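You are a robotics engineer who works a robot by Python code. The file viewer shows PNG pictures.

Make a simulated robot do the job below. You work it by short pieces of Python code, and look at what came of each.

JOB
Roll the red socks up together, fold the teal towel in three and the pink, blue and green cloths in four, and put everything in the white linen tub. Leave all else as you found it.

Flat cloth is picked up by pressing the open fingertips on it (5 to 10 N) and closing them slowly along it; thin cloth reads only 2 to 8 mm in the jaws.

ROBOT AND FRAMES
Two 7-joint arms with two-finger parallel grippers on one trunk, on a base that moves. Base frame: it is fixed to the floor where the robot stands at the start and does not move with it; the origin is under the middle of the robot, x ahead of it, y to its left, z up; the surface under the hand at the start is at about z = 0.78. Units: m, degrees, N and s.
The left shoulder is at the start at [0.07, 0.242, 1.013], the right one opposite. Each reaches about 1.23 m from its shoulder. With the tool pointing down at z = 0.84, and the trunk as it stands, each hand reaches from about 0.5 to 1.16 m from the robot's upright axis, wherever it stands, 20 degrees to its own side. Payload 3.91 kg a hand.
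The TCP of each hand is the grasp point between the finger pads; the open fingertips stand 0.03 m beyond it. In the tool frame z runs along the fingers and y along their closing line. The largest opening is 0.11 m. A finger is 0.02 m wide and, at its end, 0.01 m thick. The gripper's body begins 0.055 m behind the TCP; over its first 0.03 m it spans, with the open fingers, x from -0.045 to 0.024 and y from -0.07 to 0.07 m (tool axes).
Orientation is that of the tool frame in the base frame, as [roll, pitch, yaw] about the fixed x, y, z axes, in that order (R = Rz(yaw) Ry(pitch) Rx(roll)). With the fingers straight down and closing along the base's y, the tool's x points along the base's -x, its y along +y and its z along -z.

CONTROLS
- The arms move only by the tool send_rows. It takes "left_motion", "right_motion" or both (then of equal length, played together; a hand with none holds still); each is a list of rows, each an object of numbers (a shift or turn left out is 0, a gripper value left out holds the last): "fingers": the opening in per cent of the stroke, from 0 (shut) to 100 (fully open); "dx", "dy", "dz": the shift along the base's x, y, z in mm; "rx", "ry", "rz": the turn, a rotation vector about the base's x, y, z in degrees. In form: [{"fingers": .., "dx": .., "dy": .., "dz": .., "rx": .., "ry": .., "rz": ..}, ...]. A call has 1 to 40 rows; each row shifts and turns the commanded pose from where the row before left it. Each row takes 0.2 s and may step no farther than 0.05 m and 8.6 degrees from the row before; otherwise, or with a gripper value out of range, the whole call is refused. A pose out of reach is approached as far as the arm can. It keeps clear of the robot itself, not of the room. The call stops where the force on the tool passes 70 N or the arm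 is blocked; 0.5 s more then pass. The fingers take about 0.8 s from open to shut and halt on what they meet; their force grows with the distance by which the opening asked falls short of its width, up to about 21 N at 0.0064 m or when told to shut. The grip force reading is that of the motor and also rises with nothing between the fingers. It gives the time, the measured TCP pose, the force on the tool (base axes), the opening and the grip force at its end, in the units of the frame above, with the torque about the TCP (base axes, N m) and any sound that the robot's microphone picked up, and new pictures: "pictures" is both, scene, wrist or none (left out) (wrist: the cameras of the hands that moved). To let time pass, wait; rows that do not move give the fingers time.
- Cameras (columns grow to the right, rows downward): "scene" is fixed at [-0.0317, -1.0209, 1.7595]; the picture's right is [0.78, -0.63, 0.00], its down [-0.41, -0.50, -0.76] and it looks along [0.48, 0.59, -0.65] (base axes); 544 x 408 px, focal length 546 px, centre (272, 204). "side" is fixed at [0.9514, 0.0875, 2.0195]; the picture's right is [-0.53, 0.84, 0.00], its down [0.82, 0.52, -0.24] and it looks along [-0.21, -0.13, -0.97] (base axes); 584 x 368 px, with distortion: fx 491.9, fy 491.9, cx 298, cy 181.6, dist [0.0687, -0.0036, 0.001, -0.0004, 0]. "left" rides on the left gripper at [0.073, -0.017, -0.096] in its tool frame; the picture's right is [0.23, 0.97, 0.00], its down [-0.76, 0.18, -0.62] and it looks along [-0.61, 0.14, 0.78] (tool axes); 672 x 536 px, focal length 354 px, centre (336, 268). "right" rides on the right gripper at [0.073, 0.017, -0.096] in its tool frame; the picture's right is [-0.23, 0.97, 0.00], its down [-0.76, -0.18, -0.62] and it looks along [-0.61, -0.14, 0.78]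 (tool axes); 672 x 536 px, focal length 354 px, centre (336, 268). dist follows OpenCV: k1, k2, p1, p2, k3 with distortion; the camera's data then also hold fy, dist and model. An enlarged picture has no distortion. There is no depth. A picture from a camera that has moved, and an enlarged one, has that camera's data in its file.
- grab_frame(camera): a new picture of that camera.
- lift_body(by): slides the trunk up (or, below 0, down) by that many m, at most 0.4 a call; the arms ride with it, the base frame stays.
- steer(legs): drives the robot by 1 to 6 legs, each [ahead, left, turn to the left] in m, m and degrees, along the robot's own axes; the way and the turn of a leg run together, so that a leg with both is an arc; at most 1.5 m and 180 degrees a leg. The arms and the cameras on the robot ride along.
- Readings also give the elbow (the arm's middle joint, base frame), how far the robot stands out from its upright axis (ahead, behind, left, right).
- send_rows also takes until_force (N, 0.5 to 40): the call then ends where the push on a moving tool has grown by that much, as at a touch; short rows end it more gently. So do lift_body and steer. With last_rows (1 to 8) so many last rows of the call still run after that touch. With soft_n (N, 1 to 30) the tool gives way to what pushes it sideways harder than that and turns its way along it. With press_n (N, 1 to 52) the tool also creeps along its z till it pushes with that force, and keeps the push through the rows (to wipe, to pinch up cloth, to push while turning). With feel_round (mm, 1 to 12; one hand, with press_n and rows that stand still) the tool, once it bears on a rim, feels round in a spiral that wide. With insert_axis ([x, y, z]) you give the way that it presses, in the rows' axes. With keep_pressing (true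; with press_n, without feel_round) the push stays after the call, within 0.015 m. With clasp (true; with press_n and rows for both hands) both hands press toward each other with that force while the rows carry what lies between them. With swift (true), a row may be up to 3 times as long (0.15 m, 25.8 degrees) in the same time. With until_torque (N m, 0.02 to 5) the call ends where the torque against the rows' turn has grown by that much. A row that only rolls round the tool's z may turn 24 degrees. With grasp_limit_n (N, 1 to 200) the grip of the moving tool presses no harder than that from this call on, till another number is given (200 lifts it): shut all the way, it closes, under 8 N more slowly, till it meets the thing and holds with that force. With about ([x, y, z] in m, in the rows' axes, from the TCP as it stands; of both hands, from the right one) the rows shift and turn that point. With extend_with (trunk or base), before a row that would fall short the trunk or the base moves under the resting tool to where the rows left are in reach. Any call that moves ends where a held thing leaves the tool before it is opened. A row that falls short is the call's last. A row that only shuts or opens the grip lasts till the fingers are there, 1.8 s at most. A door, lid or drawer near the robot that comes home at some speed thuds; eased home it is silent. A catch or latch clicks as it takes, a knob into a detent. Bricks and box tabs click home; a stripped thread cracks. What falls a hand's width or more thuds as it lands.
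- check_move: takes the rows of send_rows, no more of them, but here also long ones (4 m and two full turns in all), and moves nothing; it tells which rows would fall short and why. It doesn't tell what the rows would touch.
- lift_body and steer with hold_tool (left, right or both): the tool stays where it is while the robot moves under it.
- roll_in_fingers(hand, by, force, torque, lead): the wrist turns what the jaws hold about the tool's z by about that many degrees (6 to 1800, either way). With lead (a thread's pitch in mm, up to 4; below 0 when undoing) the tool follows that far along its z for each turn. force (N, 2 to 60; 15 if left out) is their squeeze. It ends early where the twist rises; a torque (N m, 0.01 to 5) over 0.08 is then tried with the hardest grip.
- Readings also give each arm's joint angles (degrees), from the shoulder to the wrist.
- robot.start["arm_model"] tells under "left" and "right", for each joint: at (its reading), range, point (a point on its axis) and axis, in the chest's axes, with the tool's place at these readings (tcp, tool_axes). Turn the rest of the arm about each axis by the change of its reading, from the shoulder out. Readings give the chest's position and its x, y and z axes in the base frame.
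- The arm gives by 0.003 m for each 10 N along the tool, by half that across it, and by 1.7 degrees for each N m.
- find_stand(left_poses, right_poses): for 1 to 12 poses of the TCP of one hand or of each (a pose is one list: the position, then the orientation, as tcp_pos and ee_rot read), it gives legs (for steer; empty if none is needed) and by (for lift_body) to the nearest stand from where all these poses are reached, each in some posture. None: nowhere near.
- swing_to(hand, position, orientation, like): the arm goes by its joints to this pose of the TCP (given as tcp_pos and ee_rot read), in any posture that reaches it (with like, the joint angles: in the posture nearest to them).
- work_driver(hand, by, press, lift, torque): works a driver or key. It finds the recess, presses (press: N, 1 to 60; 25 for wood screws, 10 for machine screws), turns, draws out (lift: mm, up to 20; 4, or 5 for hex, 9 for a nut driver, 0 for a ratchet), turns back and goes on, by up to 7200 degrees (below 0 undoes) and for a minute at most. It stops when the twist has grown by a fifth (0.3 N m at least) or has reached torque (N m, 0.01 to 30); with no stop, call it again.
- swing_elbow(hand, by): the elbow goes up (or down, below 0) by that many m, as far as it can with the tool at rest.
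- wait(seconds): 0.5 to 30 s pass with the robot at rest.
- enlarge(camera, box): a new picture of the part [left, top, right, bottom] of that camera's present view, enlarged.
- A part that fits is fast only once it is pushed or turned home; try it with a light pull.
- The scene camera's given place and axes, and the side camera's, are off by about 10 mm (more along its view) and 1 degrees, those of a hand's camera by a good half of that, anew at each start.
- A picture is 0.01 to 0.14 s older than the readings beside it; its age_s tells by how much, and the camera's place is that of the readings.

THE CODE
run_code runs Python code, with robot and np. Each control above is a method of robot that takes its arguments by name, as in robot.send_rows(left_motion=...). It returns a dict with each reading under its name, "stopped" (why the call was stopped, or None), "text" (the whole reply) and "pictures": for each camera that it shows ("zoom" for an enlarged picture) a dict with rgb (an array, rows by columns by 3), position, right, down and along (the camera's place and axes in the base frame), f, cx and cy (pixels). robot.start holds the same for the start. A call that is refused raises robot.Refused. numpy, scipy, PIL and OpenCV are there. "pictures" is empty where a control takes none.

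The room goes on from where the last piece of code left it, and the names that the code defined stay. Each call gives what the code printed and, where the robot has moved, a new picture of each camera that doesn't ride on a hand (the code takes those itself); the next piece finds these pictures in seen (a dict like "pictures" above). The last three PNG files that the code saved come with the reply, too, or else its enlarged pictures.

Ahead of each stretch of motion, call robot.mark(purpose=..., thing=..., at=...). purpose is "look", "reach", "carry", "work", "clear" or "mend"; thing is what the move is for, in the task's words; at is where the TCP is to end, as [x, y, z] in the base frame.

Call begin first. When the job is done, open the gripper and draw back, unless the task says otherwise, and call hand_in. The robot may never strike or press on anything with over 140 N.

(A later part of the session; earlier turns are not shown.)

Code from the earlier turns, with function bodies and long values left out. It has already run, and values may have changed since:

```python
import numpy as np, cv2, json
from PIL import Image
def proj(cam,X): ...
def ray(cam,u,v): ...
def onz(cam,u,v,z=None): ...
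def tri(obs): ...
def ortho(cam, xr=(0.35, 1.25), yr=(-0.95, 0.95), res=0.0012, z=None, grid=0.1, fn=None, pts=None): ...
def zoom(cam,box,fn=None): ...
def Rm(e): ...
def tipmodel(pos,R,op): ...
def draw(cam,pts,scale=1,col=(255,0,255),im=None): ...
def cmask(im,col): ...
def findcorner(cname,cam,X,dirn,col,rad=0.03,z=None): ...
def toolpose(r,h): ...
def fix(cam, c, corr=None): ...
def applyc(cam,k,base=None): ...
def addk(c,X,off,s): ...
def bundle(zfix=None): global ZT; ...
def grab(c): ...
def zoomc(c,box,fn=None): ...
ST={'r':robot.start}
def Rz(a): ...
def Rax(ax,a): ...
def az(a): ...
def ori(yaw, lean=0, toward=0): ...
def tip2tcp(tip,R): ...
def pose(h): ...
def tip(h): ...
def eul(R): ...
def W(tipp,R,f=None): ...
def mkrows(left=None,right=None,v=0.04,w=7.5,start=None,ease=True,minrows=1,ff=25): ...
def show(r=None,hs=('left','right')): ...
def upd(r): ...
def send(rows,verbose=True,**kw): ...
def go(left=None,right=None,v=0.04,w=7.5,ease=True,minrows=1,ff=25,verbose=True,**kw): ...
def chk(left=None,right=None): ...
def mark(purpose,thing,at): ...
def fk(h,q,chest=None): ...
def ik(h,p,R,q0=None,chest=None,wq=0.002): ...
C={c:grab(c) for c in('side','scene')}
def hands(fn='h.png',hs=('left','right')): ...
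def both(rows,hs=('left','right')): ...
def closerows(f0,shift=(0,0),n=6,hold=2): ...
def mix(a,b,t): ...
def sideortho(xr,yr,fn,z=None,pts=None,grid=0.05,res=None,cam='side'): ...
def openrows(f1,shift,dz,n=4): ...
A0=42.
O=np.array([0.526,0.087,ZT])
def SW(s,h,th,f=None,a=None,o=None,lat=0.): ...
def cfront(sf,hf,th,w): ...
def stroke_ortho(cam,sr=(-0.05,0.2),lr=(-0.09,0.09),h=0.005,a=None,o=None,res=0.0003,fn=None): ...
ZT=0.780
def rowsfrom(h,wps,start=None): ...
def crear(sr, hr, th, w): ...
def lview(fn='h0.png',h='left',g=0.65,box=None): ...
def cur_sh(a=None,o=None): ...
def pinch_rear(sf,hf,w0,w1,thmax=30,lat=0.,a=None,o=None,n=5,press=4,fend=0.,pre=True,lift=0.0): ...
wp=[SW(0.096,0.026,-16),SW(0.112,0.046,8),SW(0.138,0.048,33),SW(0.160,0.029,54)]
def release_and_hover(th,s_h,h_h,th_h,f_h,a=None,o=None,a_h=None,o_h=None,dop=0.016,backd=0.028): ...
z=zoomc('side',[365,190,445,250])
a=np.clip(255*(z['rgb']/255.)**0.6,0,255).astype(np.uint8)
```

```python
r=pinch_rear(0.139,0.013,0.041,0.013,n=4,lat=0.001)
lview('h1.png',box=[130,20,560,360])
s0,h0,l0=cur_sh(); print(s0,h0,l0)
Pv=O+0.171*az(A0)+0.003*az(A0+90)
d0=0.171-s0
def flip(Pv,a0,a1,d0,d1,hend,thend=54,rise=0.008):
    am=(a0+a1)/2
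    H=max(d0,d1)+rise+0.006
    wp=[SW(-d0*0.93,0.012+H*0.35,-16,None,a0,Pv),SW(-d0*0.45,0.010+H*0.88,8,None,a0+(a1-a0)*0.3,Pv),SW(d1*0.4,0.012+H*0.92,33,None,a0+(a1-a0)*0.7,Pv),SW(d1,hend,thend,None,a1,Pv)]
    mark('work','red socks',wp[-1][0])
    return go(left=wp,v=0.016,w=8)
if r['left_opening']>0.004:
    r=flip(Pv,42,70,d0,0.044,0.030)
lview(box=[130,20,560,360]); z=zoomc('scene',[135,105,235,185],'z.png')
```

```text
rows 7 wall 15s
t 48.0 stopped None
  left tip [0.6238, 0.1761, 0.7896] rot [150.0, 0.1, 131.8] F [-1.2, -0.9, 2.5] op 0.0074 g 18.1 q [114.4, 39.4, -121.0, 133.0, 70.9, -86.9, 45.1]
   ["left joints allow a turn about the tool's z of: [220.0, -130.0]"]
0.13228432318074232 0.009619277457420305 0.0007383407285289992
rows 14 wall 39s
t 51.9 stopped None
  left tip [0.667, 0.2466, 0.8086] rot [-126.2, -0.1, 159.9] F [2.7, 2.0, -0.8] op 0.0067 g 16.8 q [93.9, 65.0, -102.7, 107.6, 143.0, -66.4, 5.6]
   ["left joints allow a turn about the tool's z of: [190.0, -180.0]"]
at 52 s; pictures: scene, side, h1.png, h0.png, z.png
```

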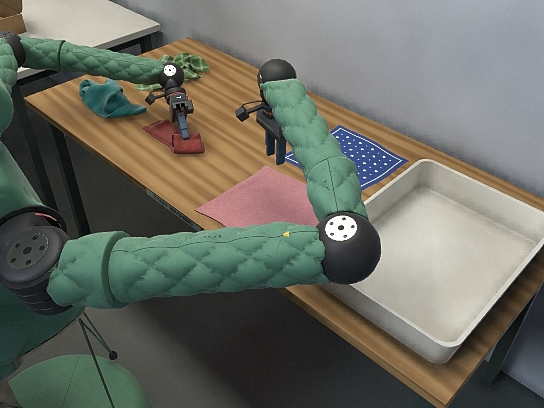

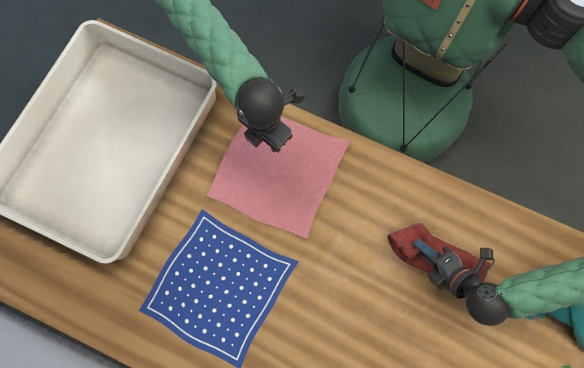

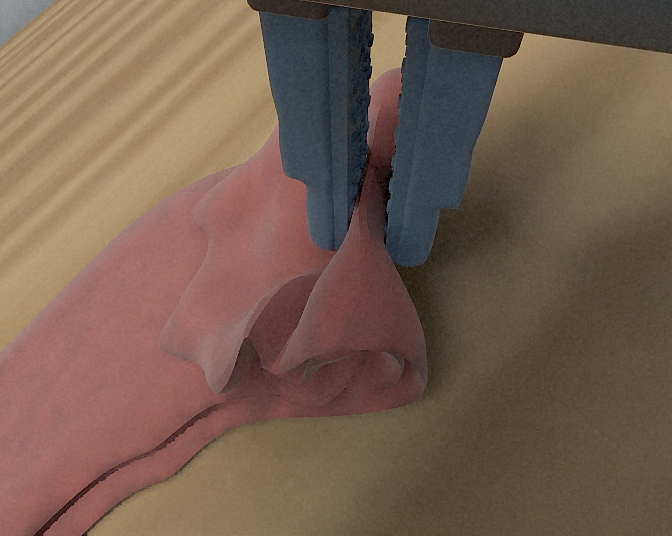

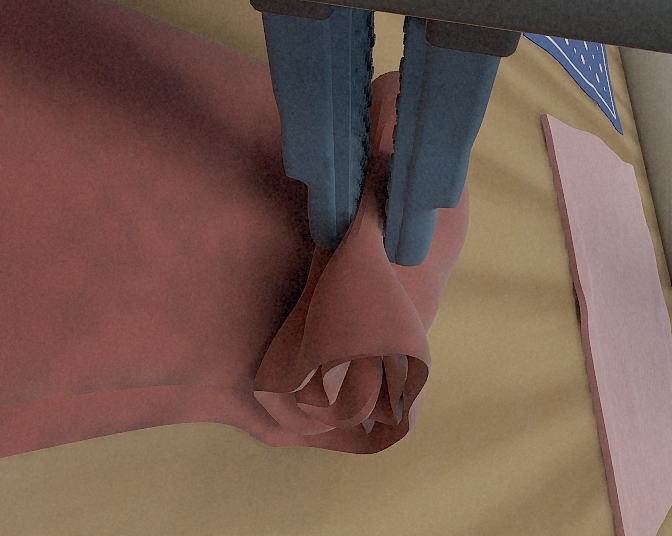

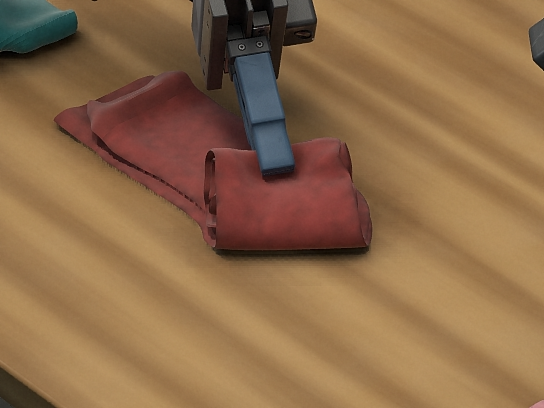

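```python
A0=70.; O=Pv.copy()
def release_and_hover(th,s_h,h_h,th_h,f_h,a_h=None,o_h=None,dop=0.020,backd=0.028,drop=0.005):
    s0,h0,l0=cur_sh(); t=np.radians(th); u=np.array([np.cos(t),-np.sin(t)]); back=np.array([np.sin(t),np.cos(t)])
    f=(ST['r']['left_opening']+dop)/0.11*100
    c0=np.array([s0,h0]); c1=c0-u*(dop/2-drop)
    mark('work','red socks',SW(*c1,th,f,lat=l0)[0])
    send({'left_motion':rowsfrom('left',[SW(*((c0+c1)/2),th,f,lat=l0),SW(*c1,th,f,lat=l0)])+[dict(dz=0)]},verbose=False)
    c2=c1+back*backd+[0.004,-0.001]
    wp=[SW(*c2,th-2,f+3,lat=l0),SW(c2[0]-0.010,h_h+0.008,24,(f+f_h)/2,lat=l0),SW(s_h,h_h,th_h,f_h,a_h,o_h)]
    mark('reach','red socks',wp[-1][0])
    return go(left=wp,v=0.018,w=8)
r=release_and_hover(54,0.012,0.066,-18,46)
lview(box=[130,20,560,360]); z=zoomc('scene',[135,105,235,185],'z.png')
stroke_ortho(C['left'],(-0.05,0.2),(-0.08,0.12),h=0.014,fn='a.png');
```

```text
rows 12 wall 16s
t 56.3 stopped None
  left tip [0.6548, 0.2147, 0.8455] rot [162.4, -0.1, 160.1] F [-0.4, -0.2, 0.5] op 0.0507 g 0.1 q [117.9, 44.6, -117.6, 123.1, 91.8, -87.6, 53.9]
   ["left joints allow a turn about the tool's z of: [220.0, -120.0]"]
at 56 s; pictures: scene, side, h0.png, z.png, a.png
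```

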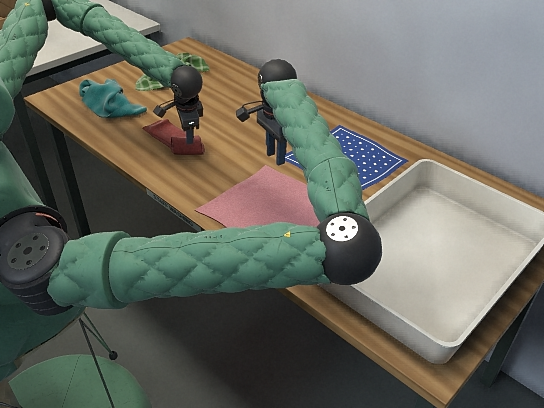

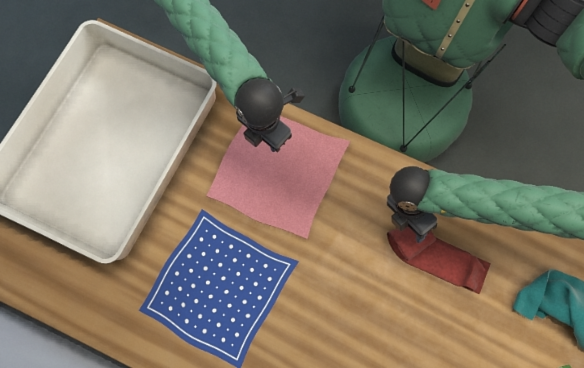

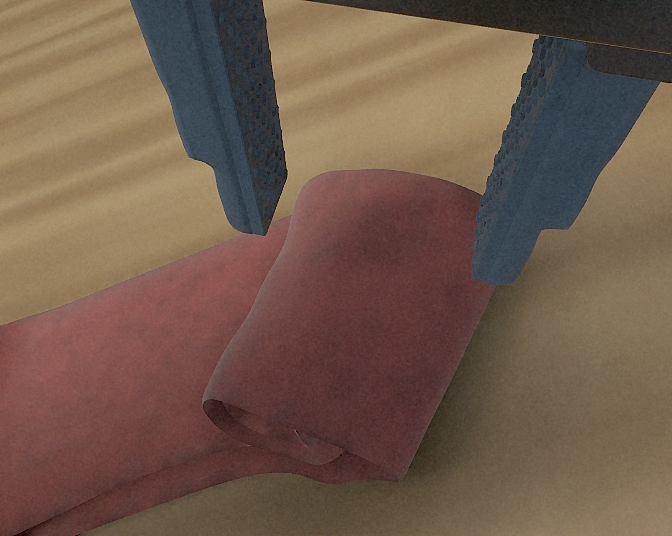

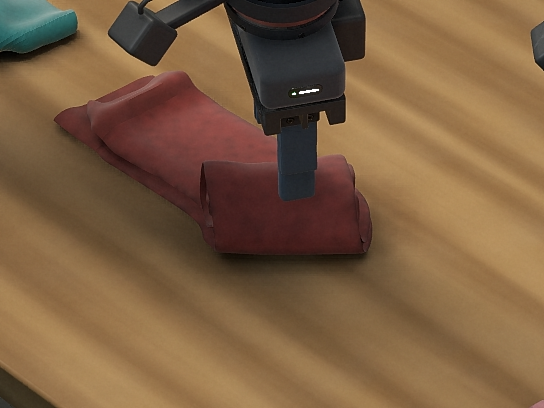

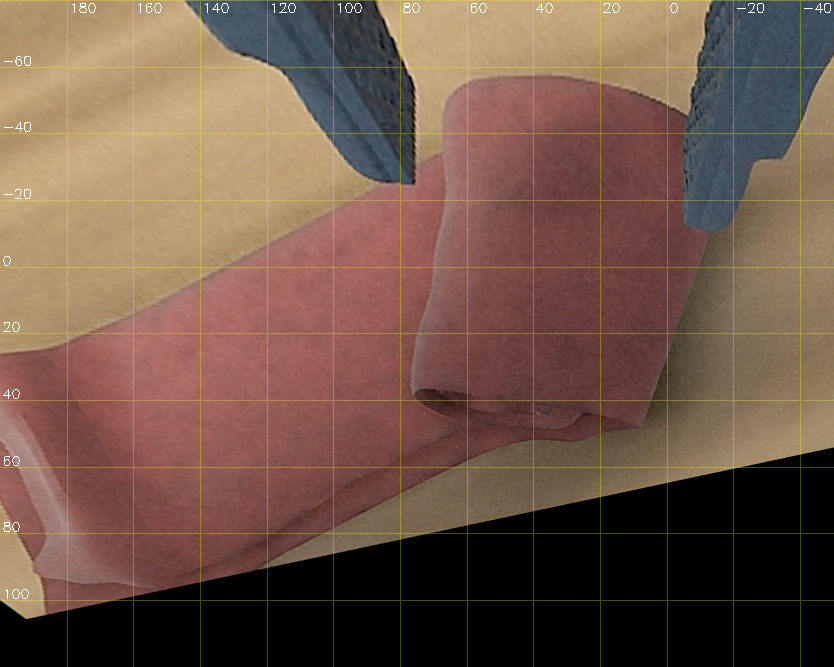

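```python
Pv=O+0.057*az(70)+0.010*az(160)
O=O+0.006*az(160); A0=60.
r=pinch_rear(0.027,0.014,0.043,0.014,n=4,lat=0.0)
lview('h1.png',box=[130,20,560,360])
s0,h0,l0=cur_sh(); print(s0,h0,l0)
def flip2(Pv,a0,a1,d1,hend,thend=54,rise=0.014):
    p0=tip('left'); p0[2]=ZT; p1=Pv+d1*az(a1); d0=np.linalg.norm((p0-Pv)[:2]); H=max(d0,d1)+rise
    def at(t,h,th,k): 
        q=(1-t)**2*p0+2*t*(1-t)*Pv+t*t*p1; a=a0+(a1-a0)*k
        return W(q+[0,0,h],ori(a-90,th,a))
    wp=[at(0.04,0.012+H*0.35,-16,0.03),at(0.28,0.010+H*0.88,8,0.33),at(0.7,0.012+H*0.92,33,0.73),at(1,hend,thend,1)]
    mark('work','red socks',wp[-1][0])
    return go(left=wp,v=0.016,w=8)
if r['left_opening']>0.004:
    r=flip2(Pv,60,101,0.039,0.032)
lview(box=[130,20,560,360]); z=zoomc('scene',[125,95,225,175],'z.png')
```

```text
rows 7 wall 21s
t 59.7 stopped None
  left tip [0.6548, 0.2213, 0.791] rot [150.3, 0.2, 149.6] F [-1.1, -1.3, 3.6] op 0.0067 g 13.7 q [115.3, 40.8, -122.9, 126.8, 77.0, -89.6, 53.1]
   ["left joints allow a turn about the tool's z of: [220.0, -120.0]"]
0.01816902315558987 0.011041213326867472 -0.00032711722351171525
rows 14 wall 43s
t 63.7 stopped None
  left tip [0.6539, 0.2997, 0.8124] rot [-125.9, -0.2, -169.2] F [1.1, -0.6, 0.1] op 0.0052 g 21.0 q [96.3, 78.4, -105.2, 118.8, 132.8, -44.5, 28.0]
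   ["left joints allow a turn about the tool's z of: [200.0, -160.0]"]
at 64 s; pictures: scene, side, h1.png, h0.png, z.png
```

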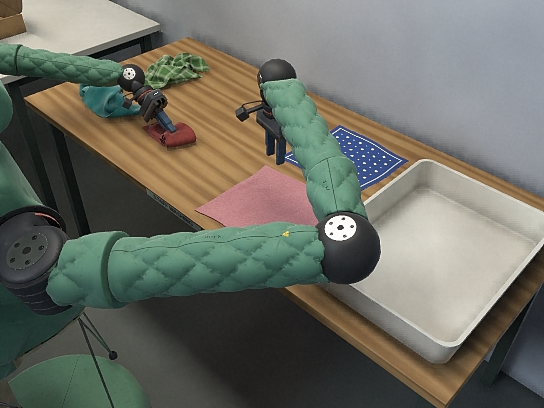

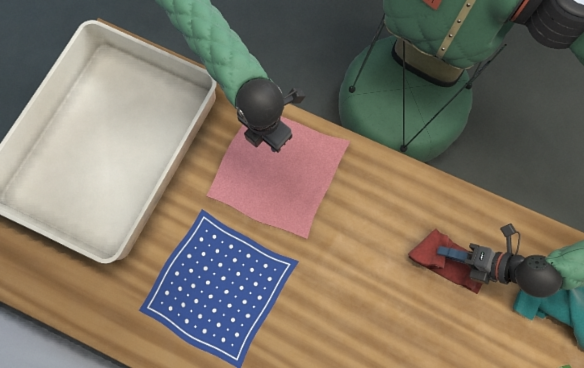

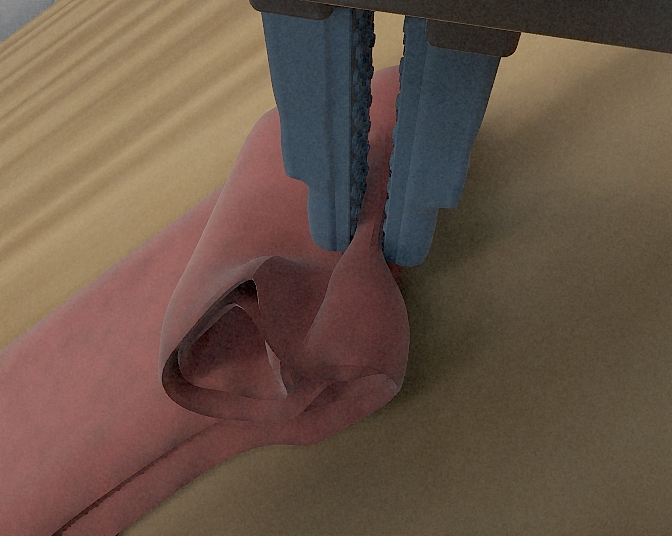

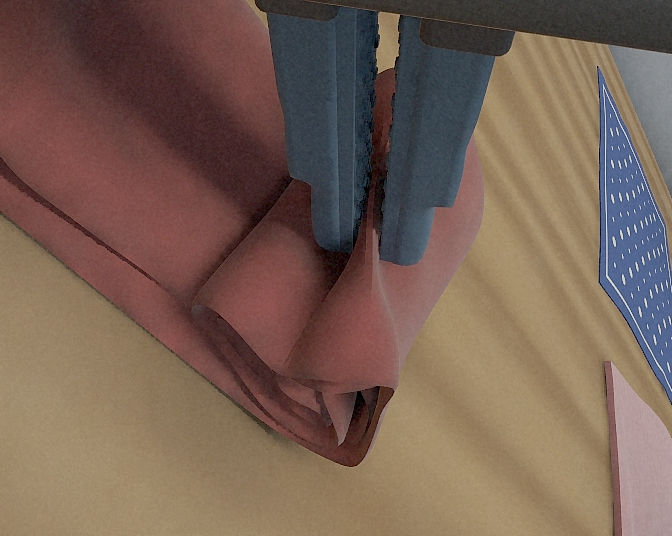

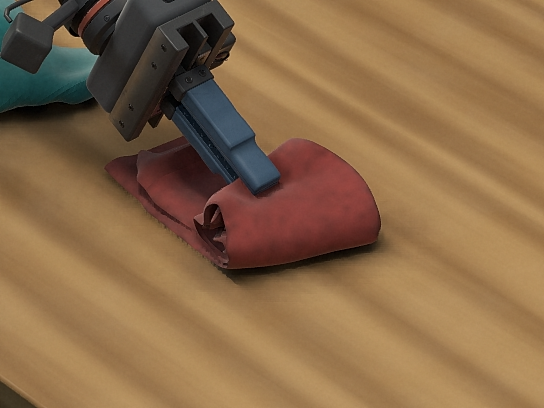

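```python
A0=98.; O=np.array([0.648,0.433,ZT])-0.2*az(98)
print(cur_sh())
stroke_ortho(C['left'],(-0.03,0.23),(-0.09,0.09),h=0.014,fn='a.png')
zc=zoomc('side',[395,205,515,305]); stroke_ortho(zc,(-0.03,0.23),(-0.09,0.09),h=0.014,fn='b.png');
```

```text
(np.float64(0.06719459447617857), np.float64(0.03240893646935805), np.float64(0.012713382855167887))
at 64 s; pictures: a.png, b.png
```

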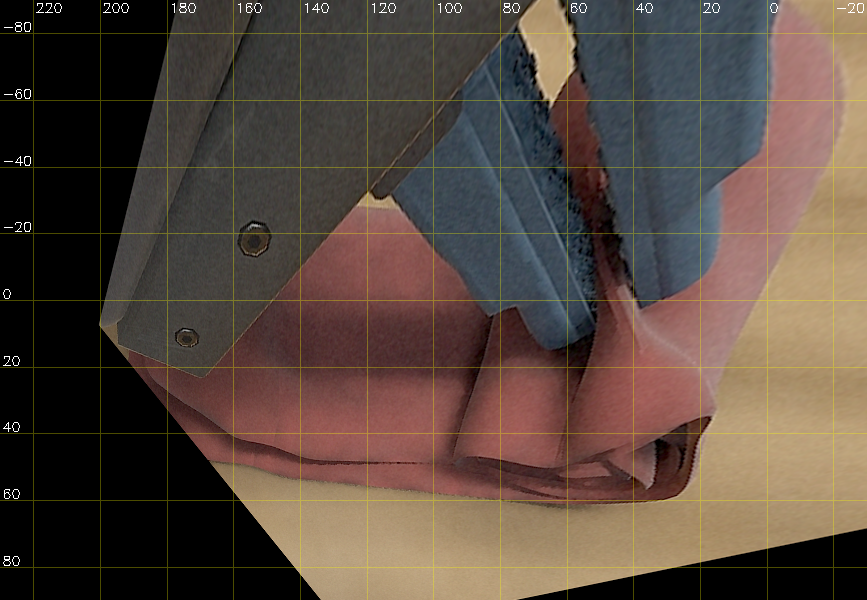

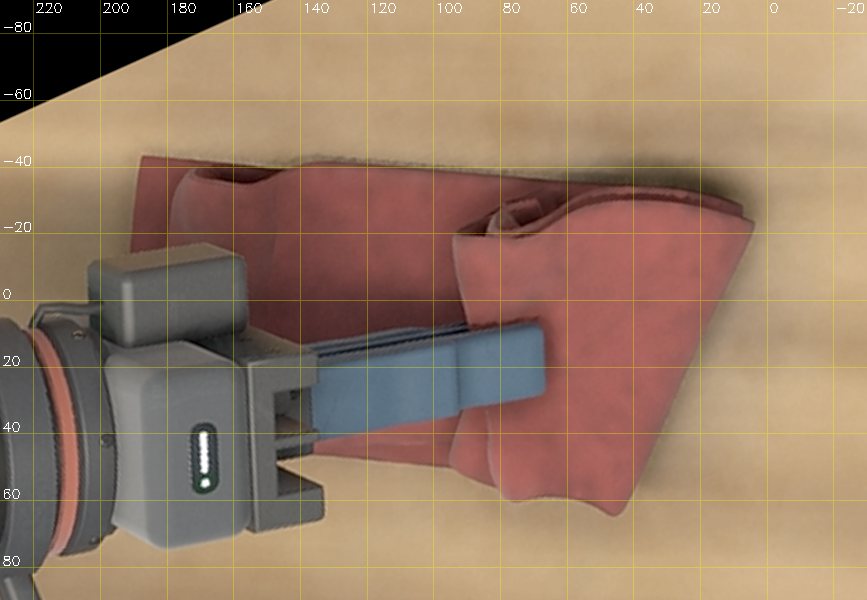

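```python
wp=[SW(0.076,0.036,54,None,lat=0.009),SW(0.086,0.033,55,None,lat=0.005)]
mark('work','red socks',wp[-1][0])
r=go(left=wp,v=0.008,verbose=False)
lview('h1.png',box=[130,20,560,360])
r=release_and_hover(55,0.045,0.072,-18,50,a_h=88,o_h=O+0.012*az(188),drop=0.002)
lview(box=[130,20,560,360]); z=zoomc('scene',[125,95,225,175],'z.png')
stroke_ortho(C['left'],(-0.03,0.23),(-0.09,0.09),h=0.016,fn='a.png');
```

```text
rows 13 wall 28s
t 70.5 stopped None
  left tip [0.6646, 0.278, 0.8521] rot [162.2, 0.3, 178.0] F [-0.3, 0.2, 0.3] op 0.0551 g 0.0 q [114.4, 51.0, -112.9, 120.1, 92.8, -95.2, 63.5]
   ["left joints allow a turn about the tool's z of: [230.0, -110.0]"]
at 70 s; pictures: scene, side, h0.png, z.png, a.png
```

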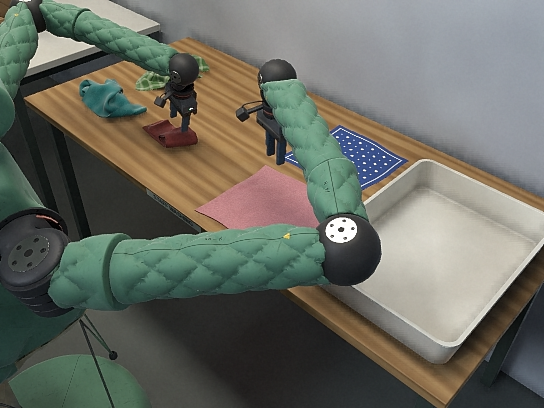

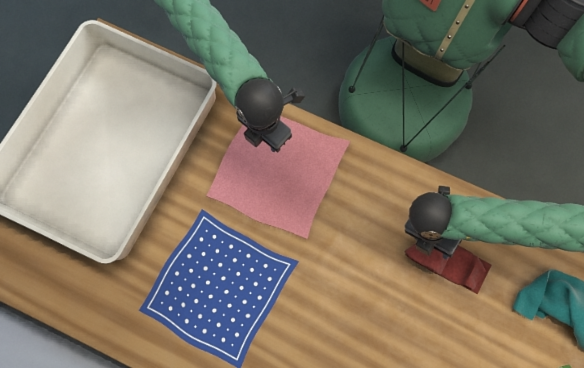

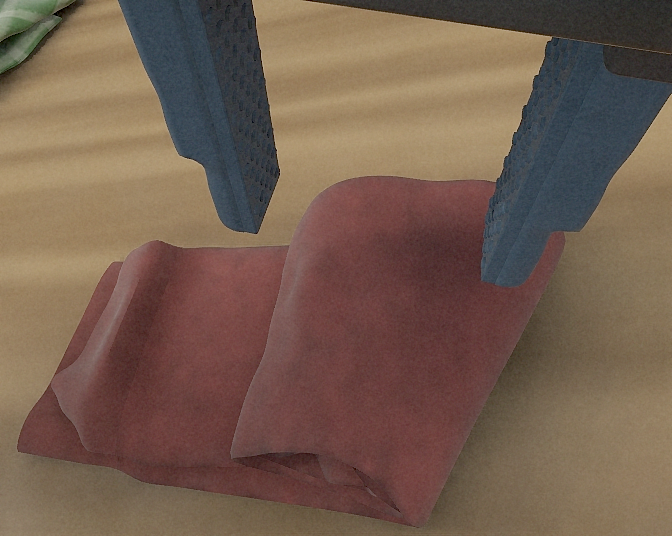

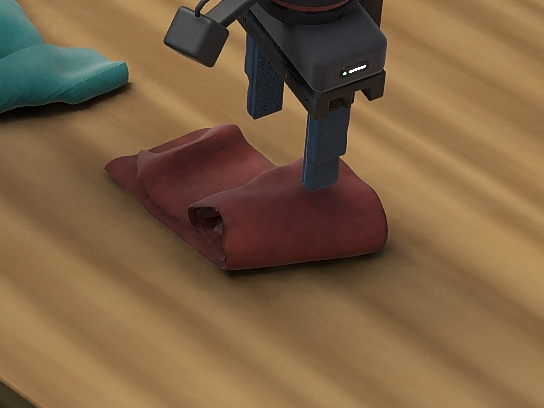

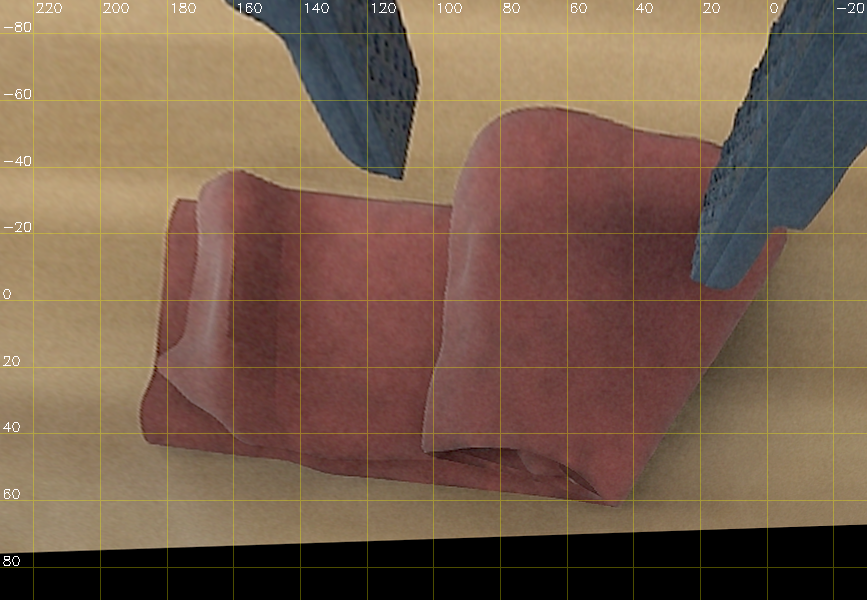

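```python
Oleg=O.copy()
Pv=Oleg+0.097*az(98)+0.008*az(188)
O=Oleg+0.052*az(98)+0.001*az(188); A0=80.
r=pinch_rear(0.0,0.015,0.052,0.014,n=5,lat=0.0)
lview('h1.png',box=[130,20,560,360]); z=zoomc('scene',[125,95,225,175],'z.png')
print(cur_sh(98,Oleg))
```

```text
rows 8 wall 37s
t 75.0 stopped None
  left tip [0.6665, 0.2774, 0.7925] rot [150.3, -0.1, 169.6] F [-0.7, -1.0, 3.8] op 0.0107 g 19.7 q [110.9, 46.0, -117.8, 121.6, 81.6, -98.2, 62.1]
   ["left joints allow a turn about the tool's z of: [230.0, -110.0]"]
(np.float64(0.043361743917389305), np.float64(0.012541094256887764), np.float64(0.0032934241695133687))
at 75 s; pictures: scene, side, h1.png, z.png
```

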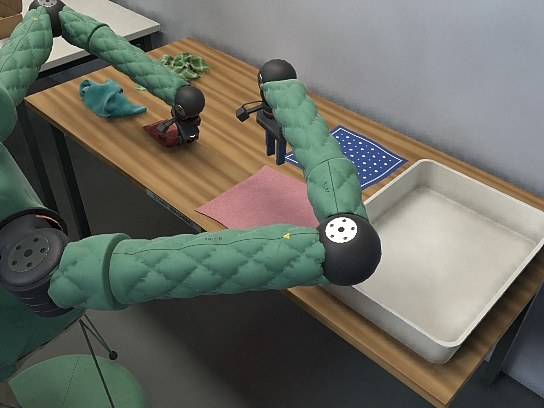

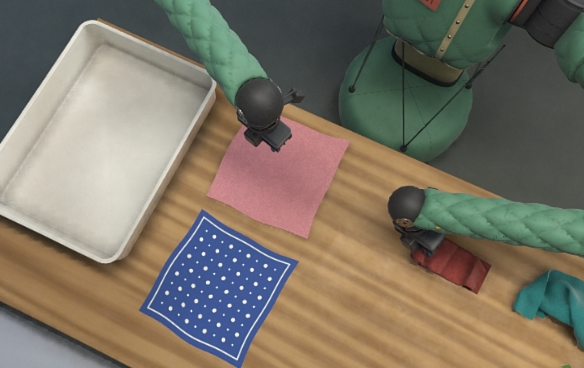

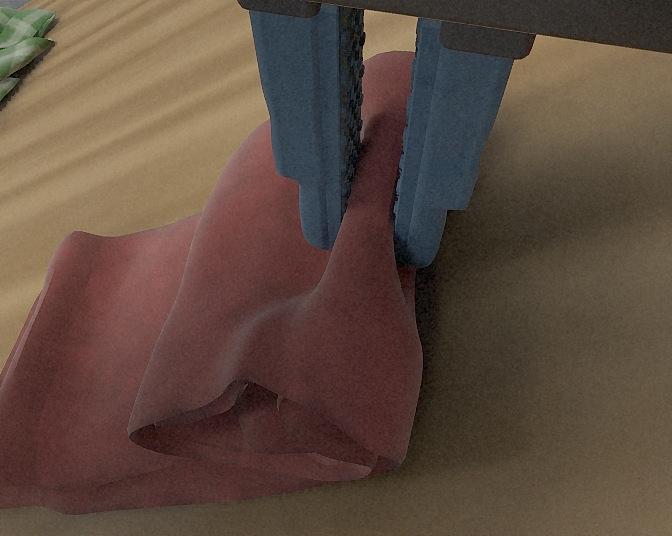

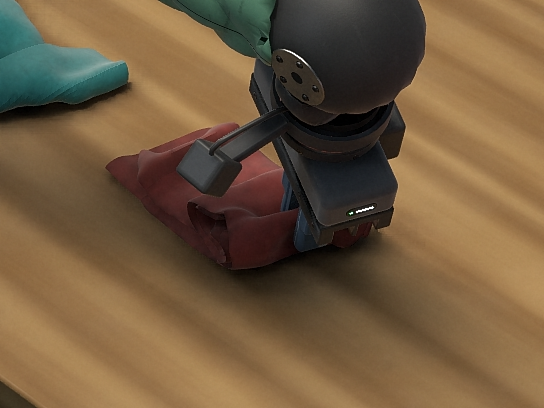

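```python
O=Oleg.copy(); A0=98.
def SL(s,h,th,a,lat): return W(Oleg+s*az(98)+lat*az(188)+[0,0,h],ori(a-90,th,a))
wp=[SL(0.046,0.040,-16,82,0.004),SL(0.070,0.071,6,88,0.005),SL(0.105,0.072,28,97,0.006),SL(0.132,0.054,45,104,0.006),SL(0.144,0.037,54,107,0.006)]
mark('work','red socks',wp[-1][0])
r=go(left=wp,v=0.016,w=8)
lview(box=[130,20,560,360]); z=zoomc('scene',[115,90,215,170],'z.png')
zc=zoomc('side',[395,205,515,305]); stroke_ortho(zc,(-0.03,0.23),(-0.09,0.09),h=0.02,fn='b.png');
```

```text
rows 14 wall 54s
t 78.3 stopped None
  left tip [0.65, 0.3789, 0.815] rot [-126.1, -0.3, -163.0] F [0.8, -1.0, 0.4] op 0.01 g 18.4 q [93.3, 85.2, -100.7, 117.1, 132.8, -47.5, 27.8]
   ["left joints allow a turn about the tool's z of: [200.0, -140.0]"]
at 82 s; pictures: scene, side, h0.png, z.png, b.png
```

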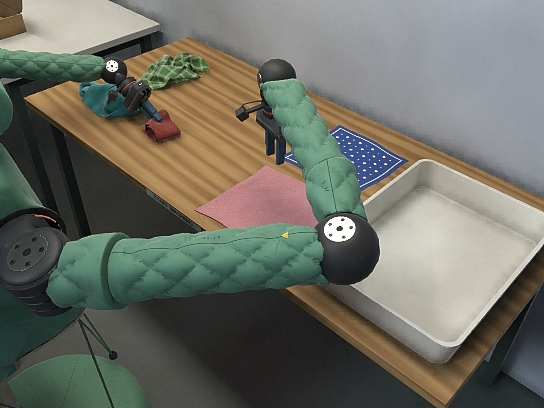

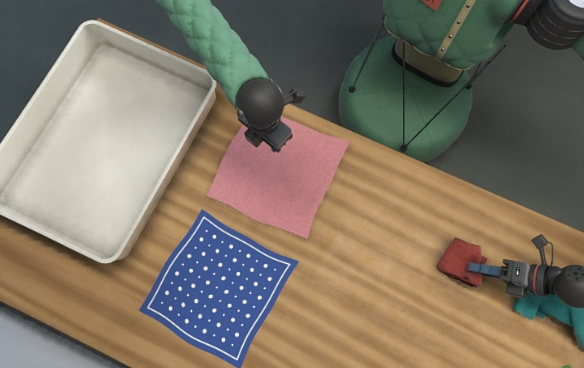

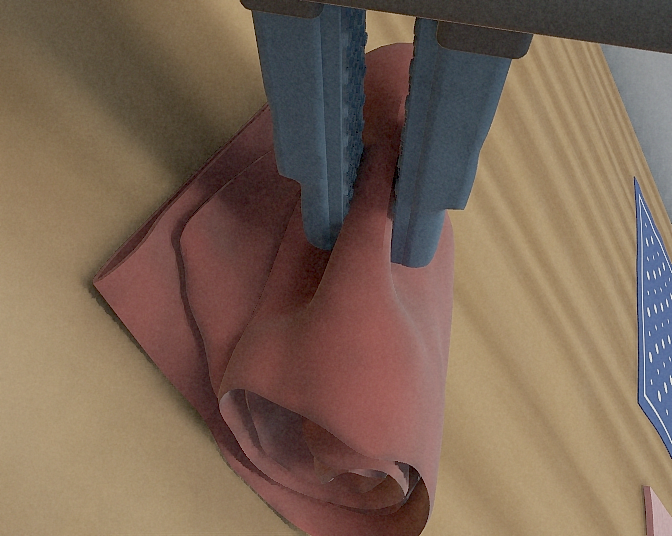

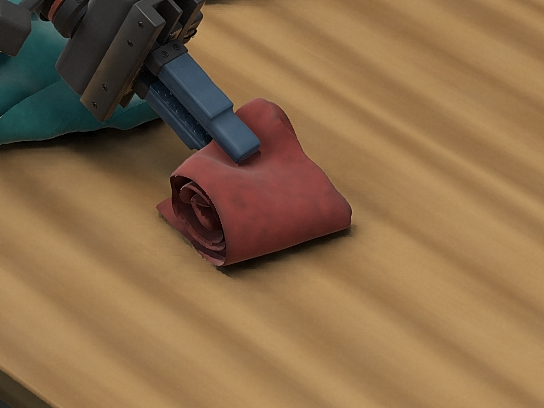

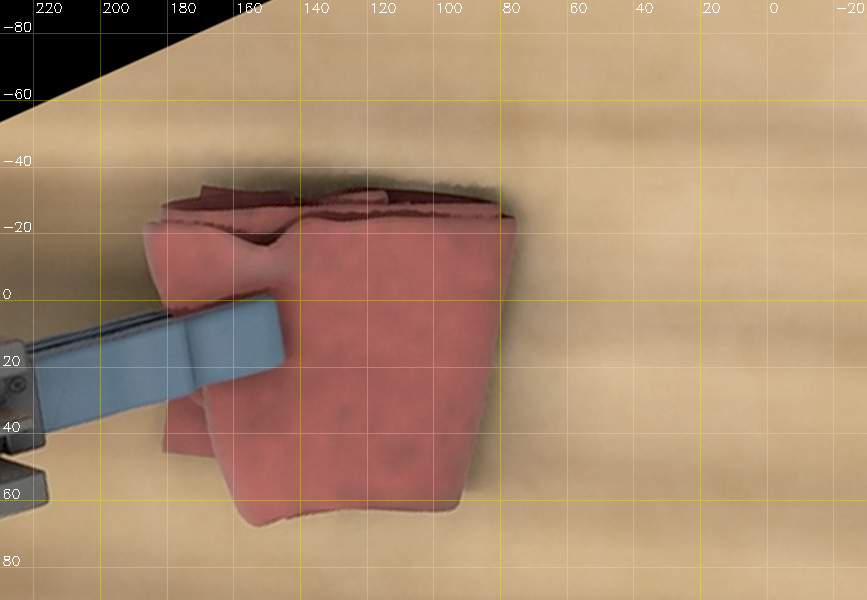

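```python
A0=107.; O=tip('left').copy(); O[2]=ZT
s0,h0,l0=cur_sh(); th=54; t=np.radians(th); u=np.array([np.cos(t),-np.sin(t)]); back=np.array([np.sin(t),np.cos(t)])
dop=0.022; f=(ST['r']['left_opening']+dop)/0.11*100; c0=np.array([s0,h0]); c1=c0-u*(dop/2-0.005)
mark('clear','red socks',SW(*c1,th,f)[0])
send({'left_motion':rowsfrom('left',[SW(*((c0+c1)/2),th,f),SW(*c1,th,f)])+[dict(dz=0)]},verbose=False)
c2=c1+back*0.034+[0.002,0.0]
wp=[SW(*c2,th-3,f+3),SW(c2[0]+0.03,0.115,30,40),W([0.575,0.56,0.945],ori(5,6,100),40),W([0.55,0.63,0.965],ori(0),40)]
mark('reach','teal towel',wp[-1][0])
r=go(left=wp,v=0.03,w=8)
lview(g=0.8); z=zoomc('scene',[130,100,200,152],'z.png')
zc=zoomc('side',[395,205,515,305]); stroke_ortho(zc,(-0.03,0.23),(-0.09,0.09),h=0.02,a=98,o=Oleg,fn='b.png');
```

```text
rows 13 wall 18s
t 86.2 stopped None
  left tip [0.5497, 0.6301, 0.9652] rot [179.9, 0.0, 180.0] F [0.0, 0.1, 0.0] op 0.0448 g 0.0 q [110.0, 91.0, -89.3, 113.4, 97.9, -108.7, 23.7]
   ["left joints allow a turn about the tool's z of: [190.0, -140.0]"]
at 86 s; pictures: scene, side, h0.png, z.png, b.png
```

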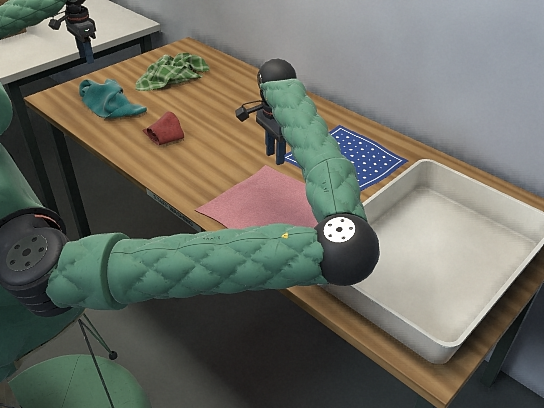

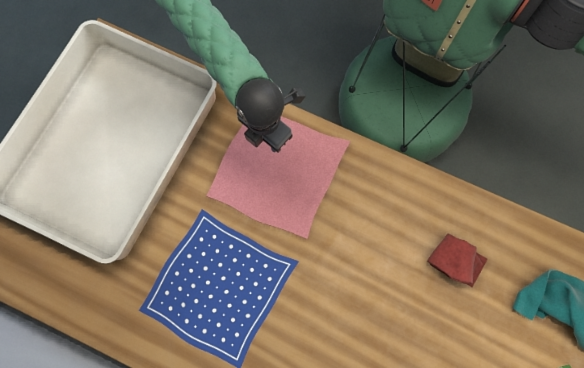

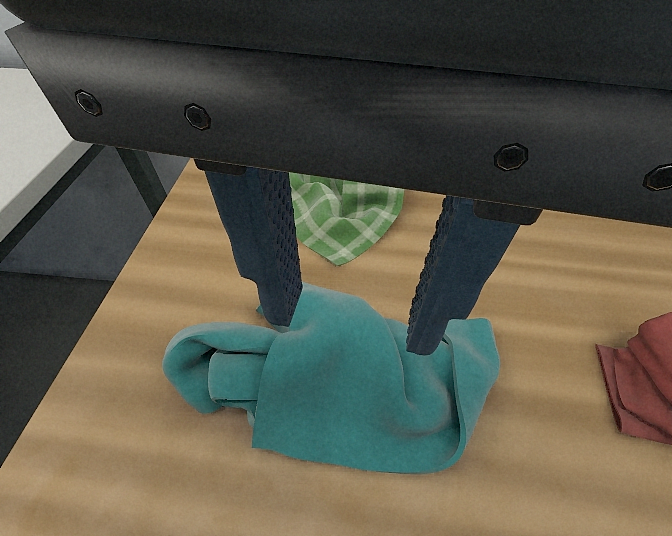

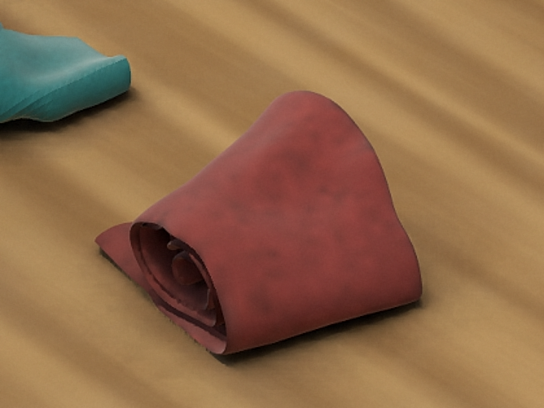

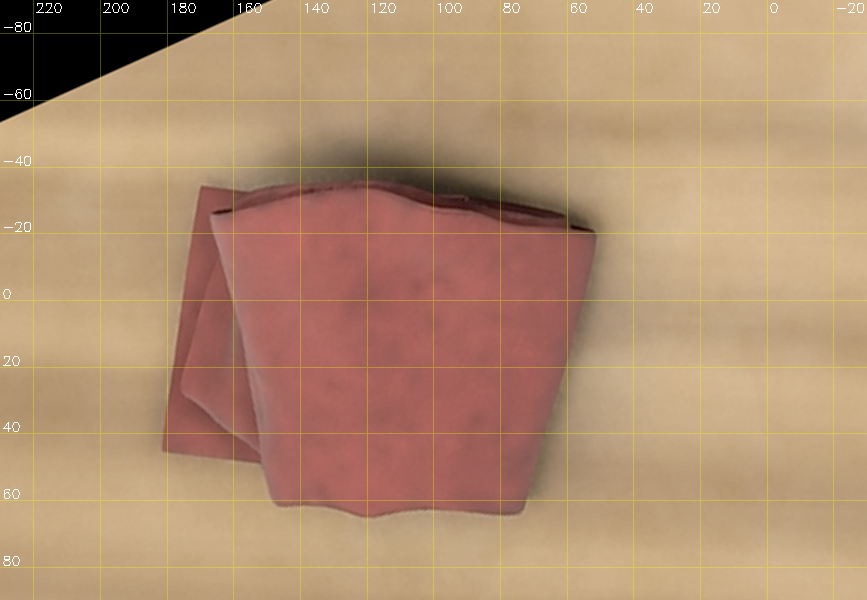

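```python
def gam(im,g=0.7): return np.clip(255*(im/255.)**g,0,255).astype(np.uint8)
Z1=zoomc('left',[320,40,530,260]); Z2=zoomc('left',[160,40,370,260])
Image.fromarray(gam(Z1['rgb'][::-1,::-1],0.8)).resize((1344,1072),Image.BICUBIC).save('a.png')
Image.fromarray(gam(Z2['rgb'][::-1,::-1],0.8)).resize((1344,1072),Image.BICUBIC).save('b.png')
Z3=zoomc('scene',[70,65,160,130]); Z4=zoomc('side',[500,255,584,355])
Image.fromarray(np.hstack([cv2.resize(gam(Z3['rgb']),(816,612),interpolation=cv2.INTER_CUBIC),cv2.resize(gam(Z4['rgb']),(960,612),interpolation=cv2.INTER_CUBIC)])).save('c.png')
```

```text
at 86 s; pictures: a.png, b.png, c.png
```

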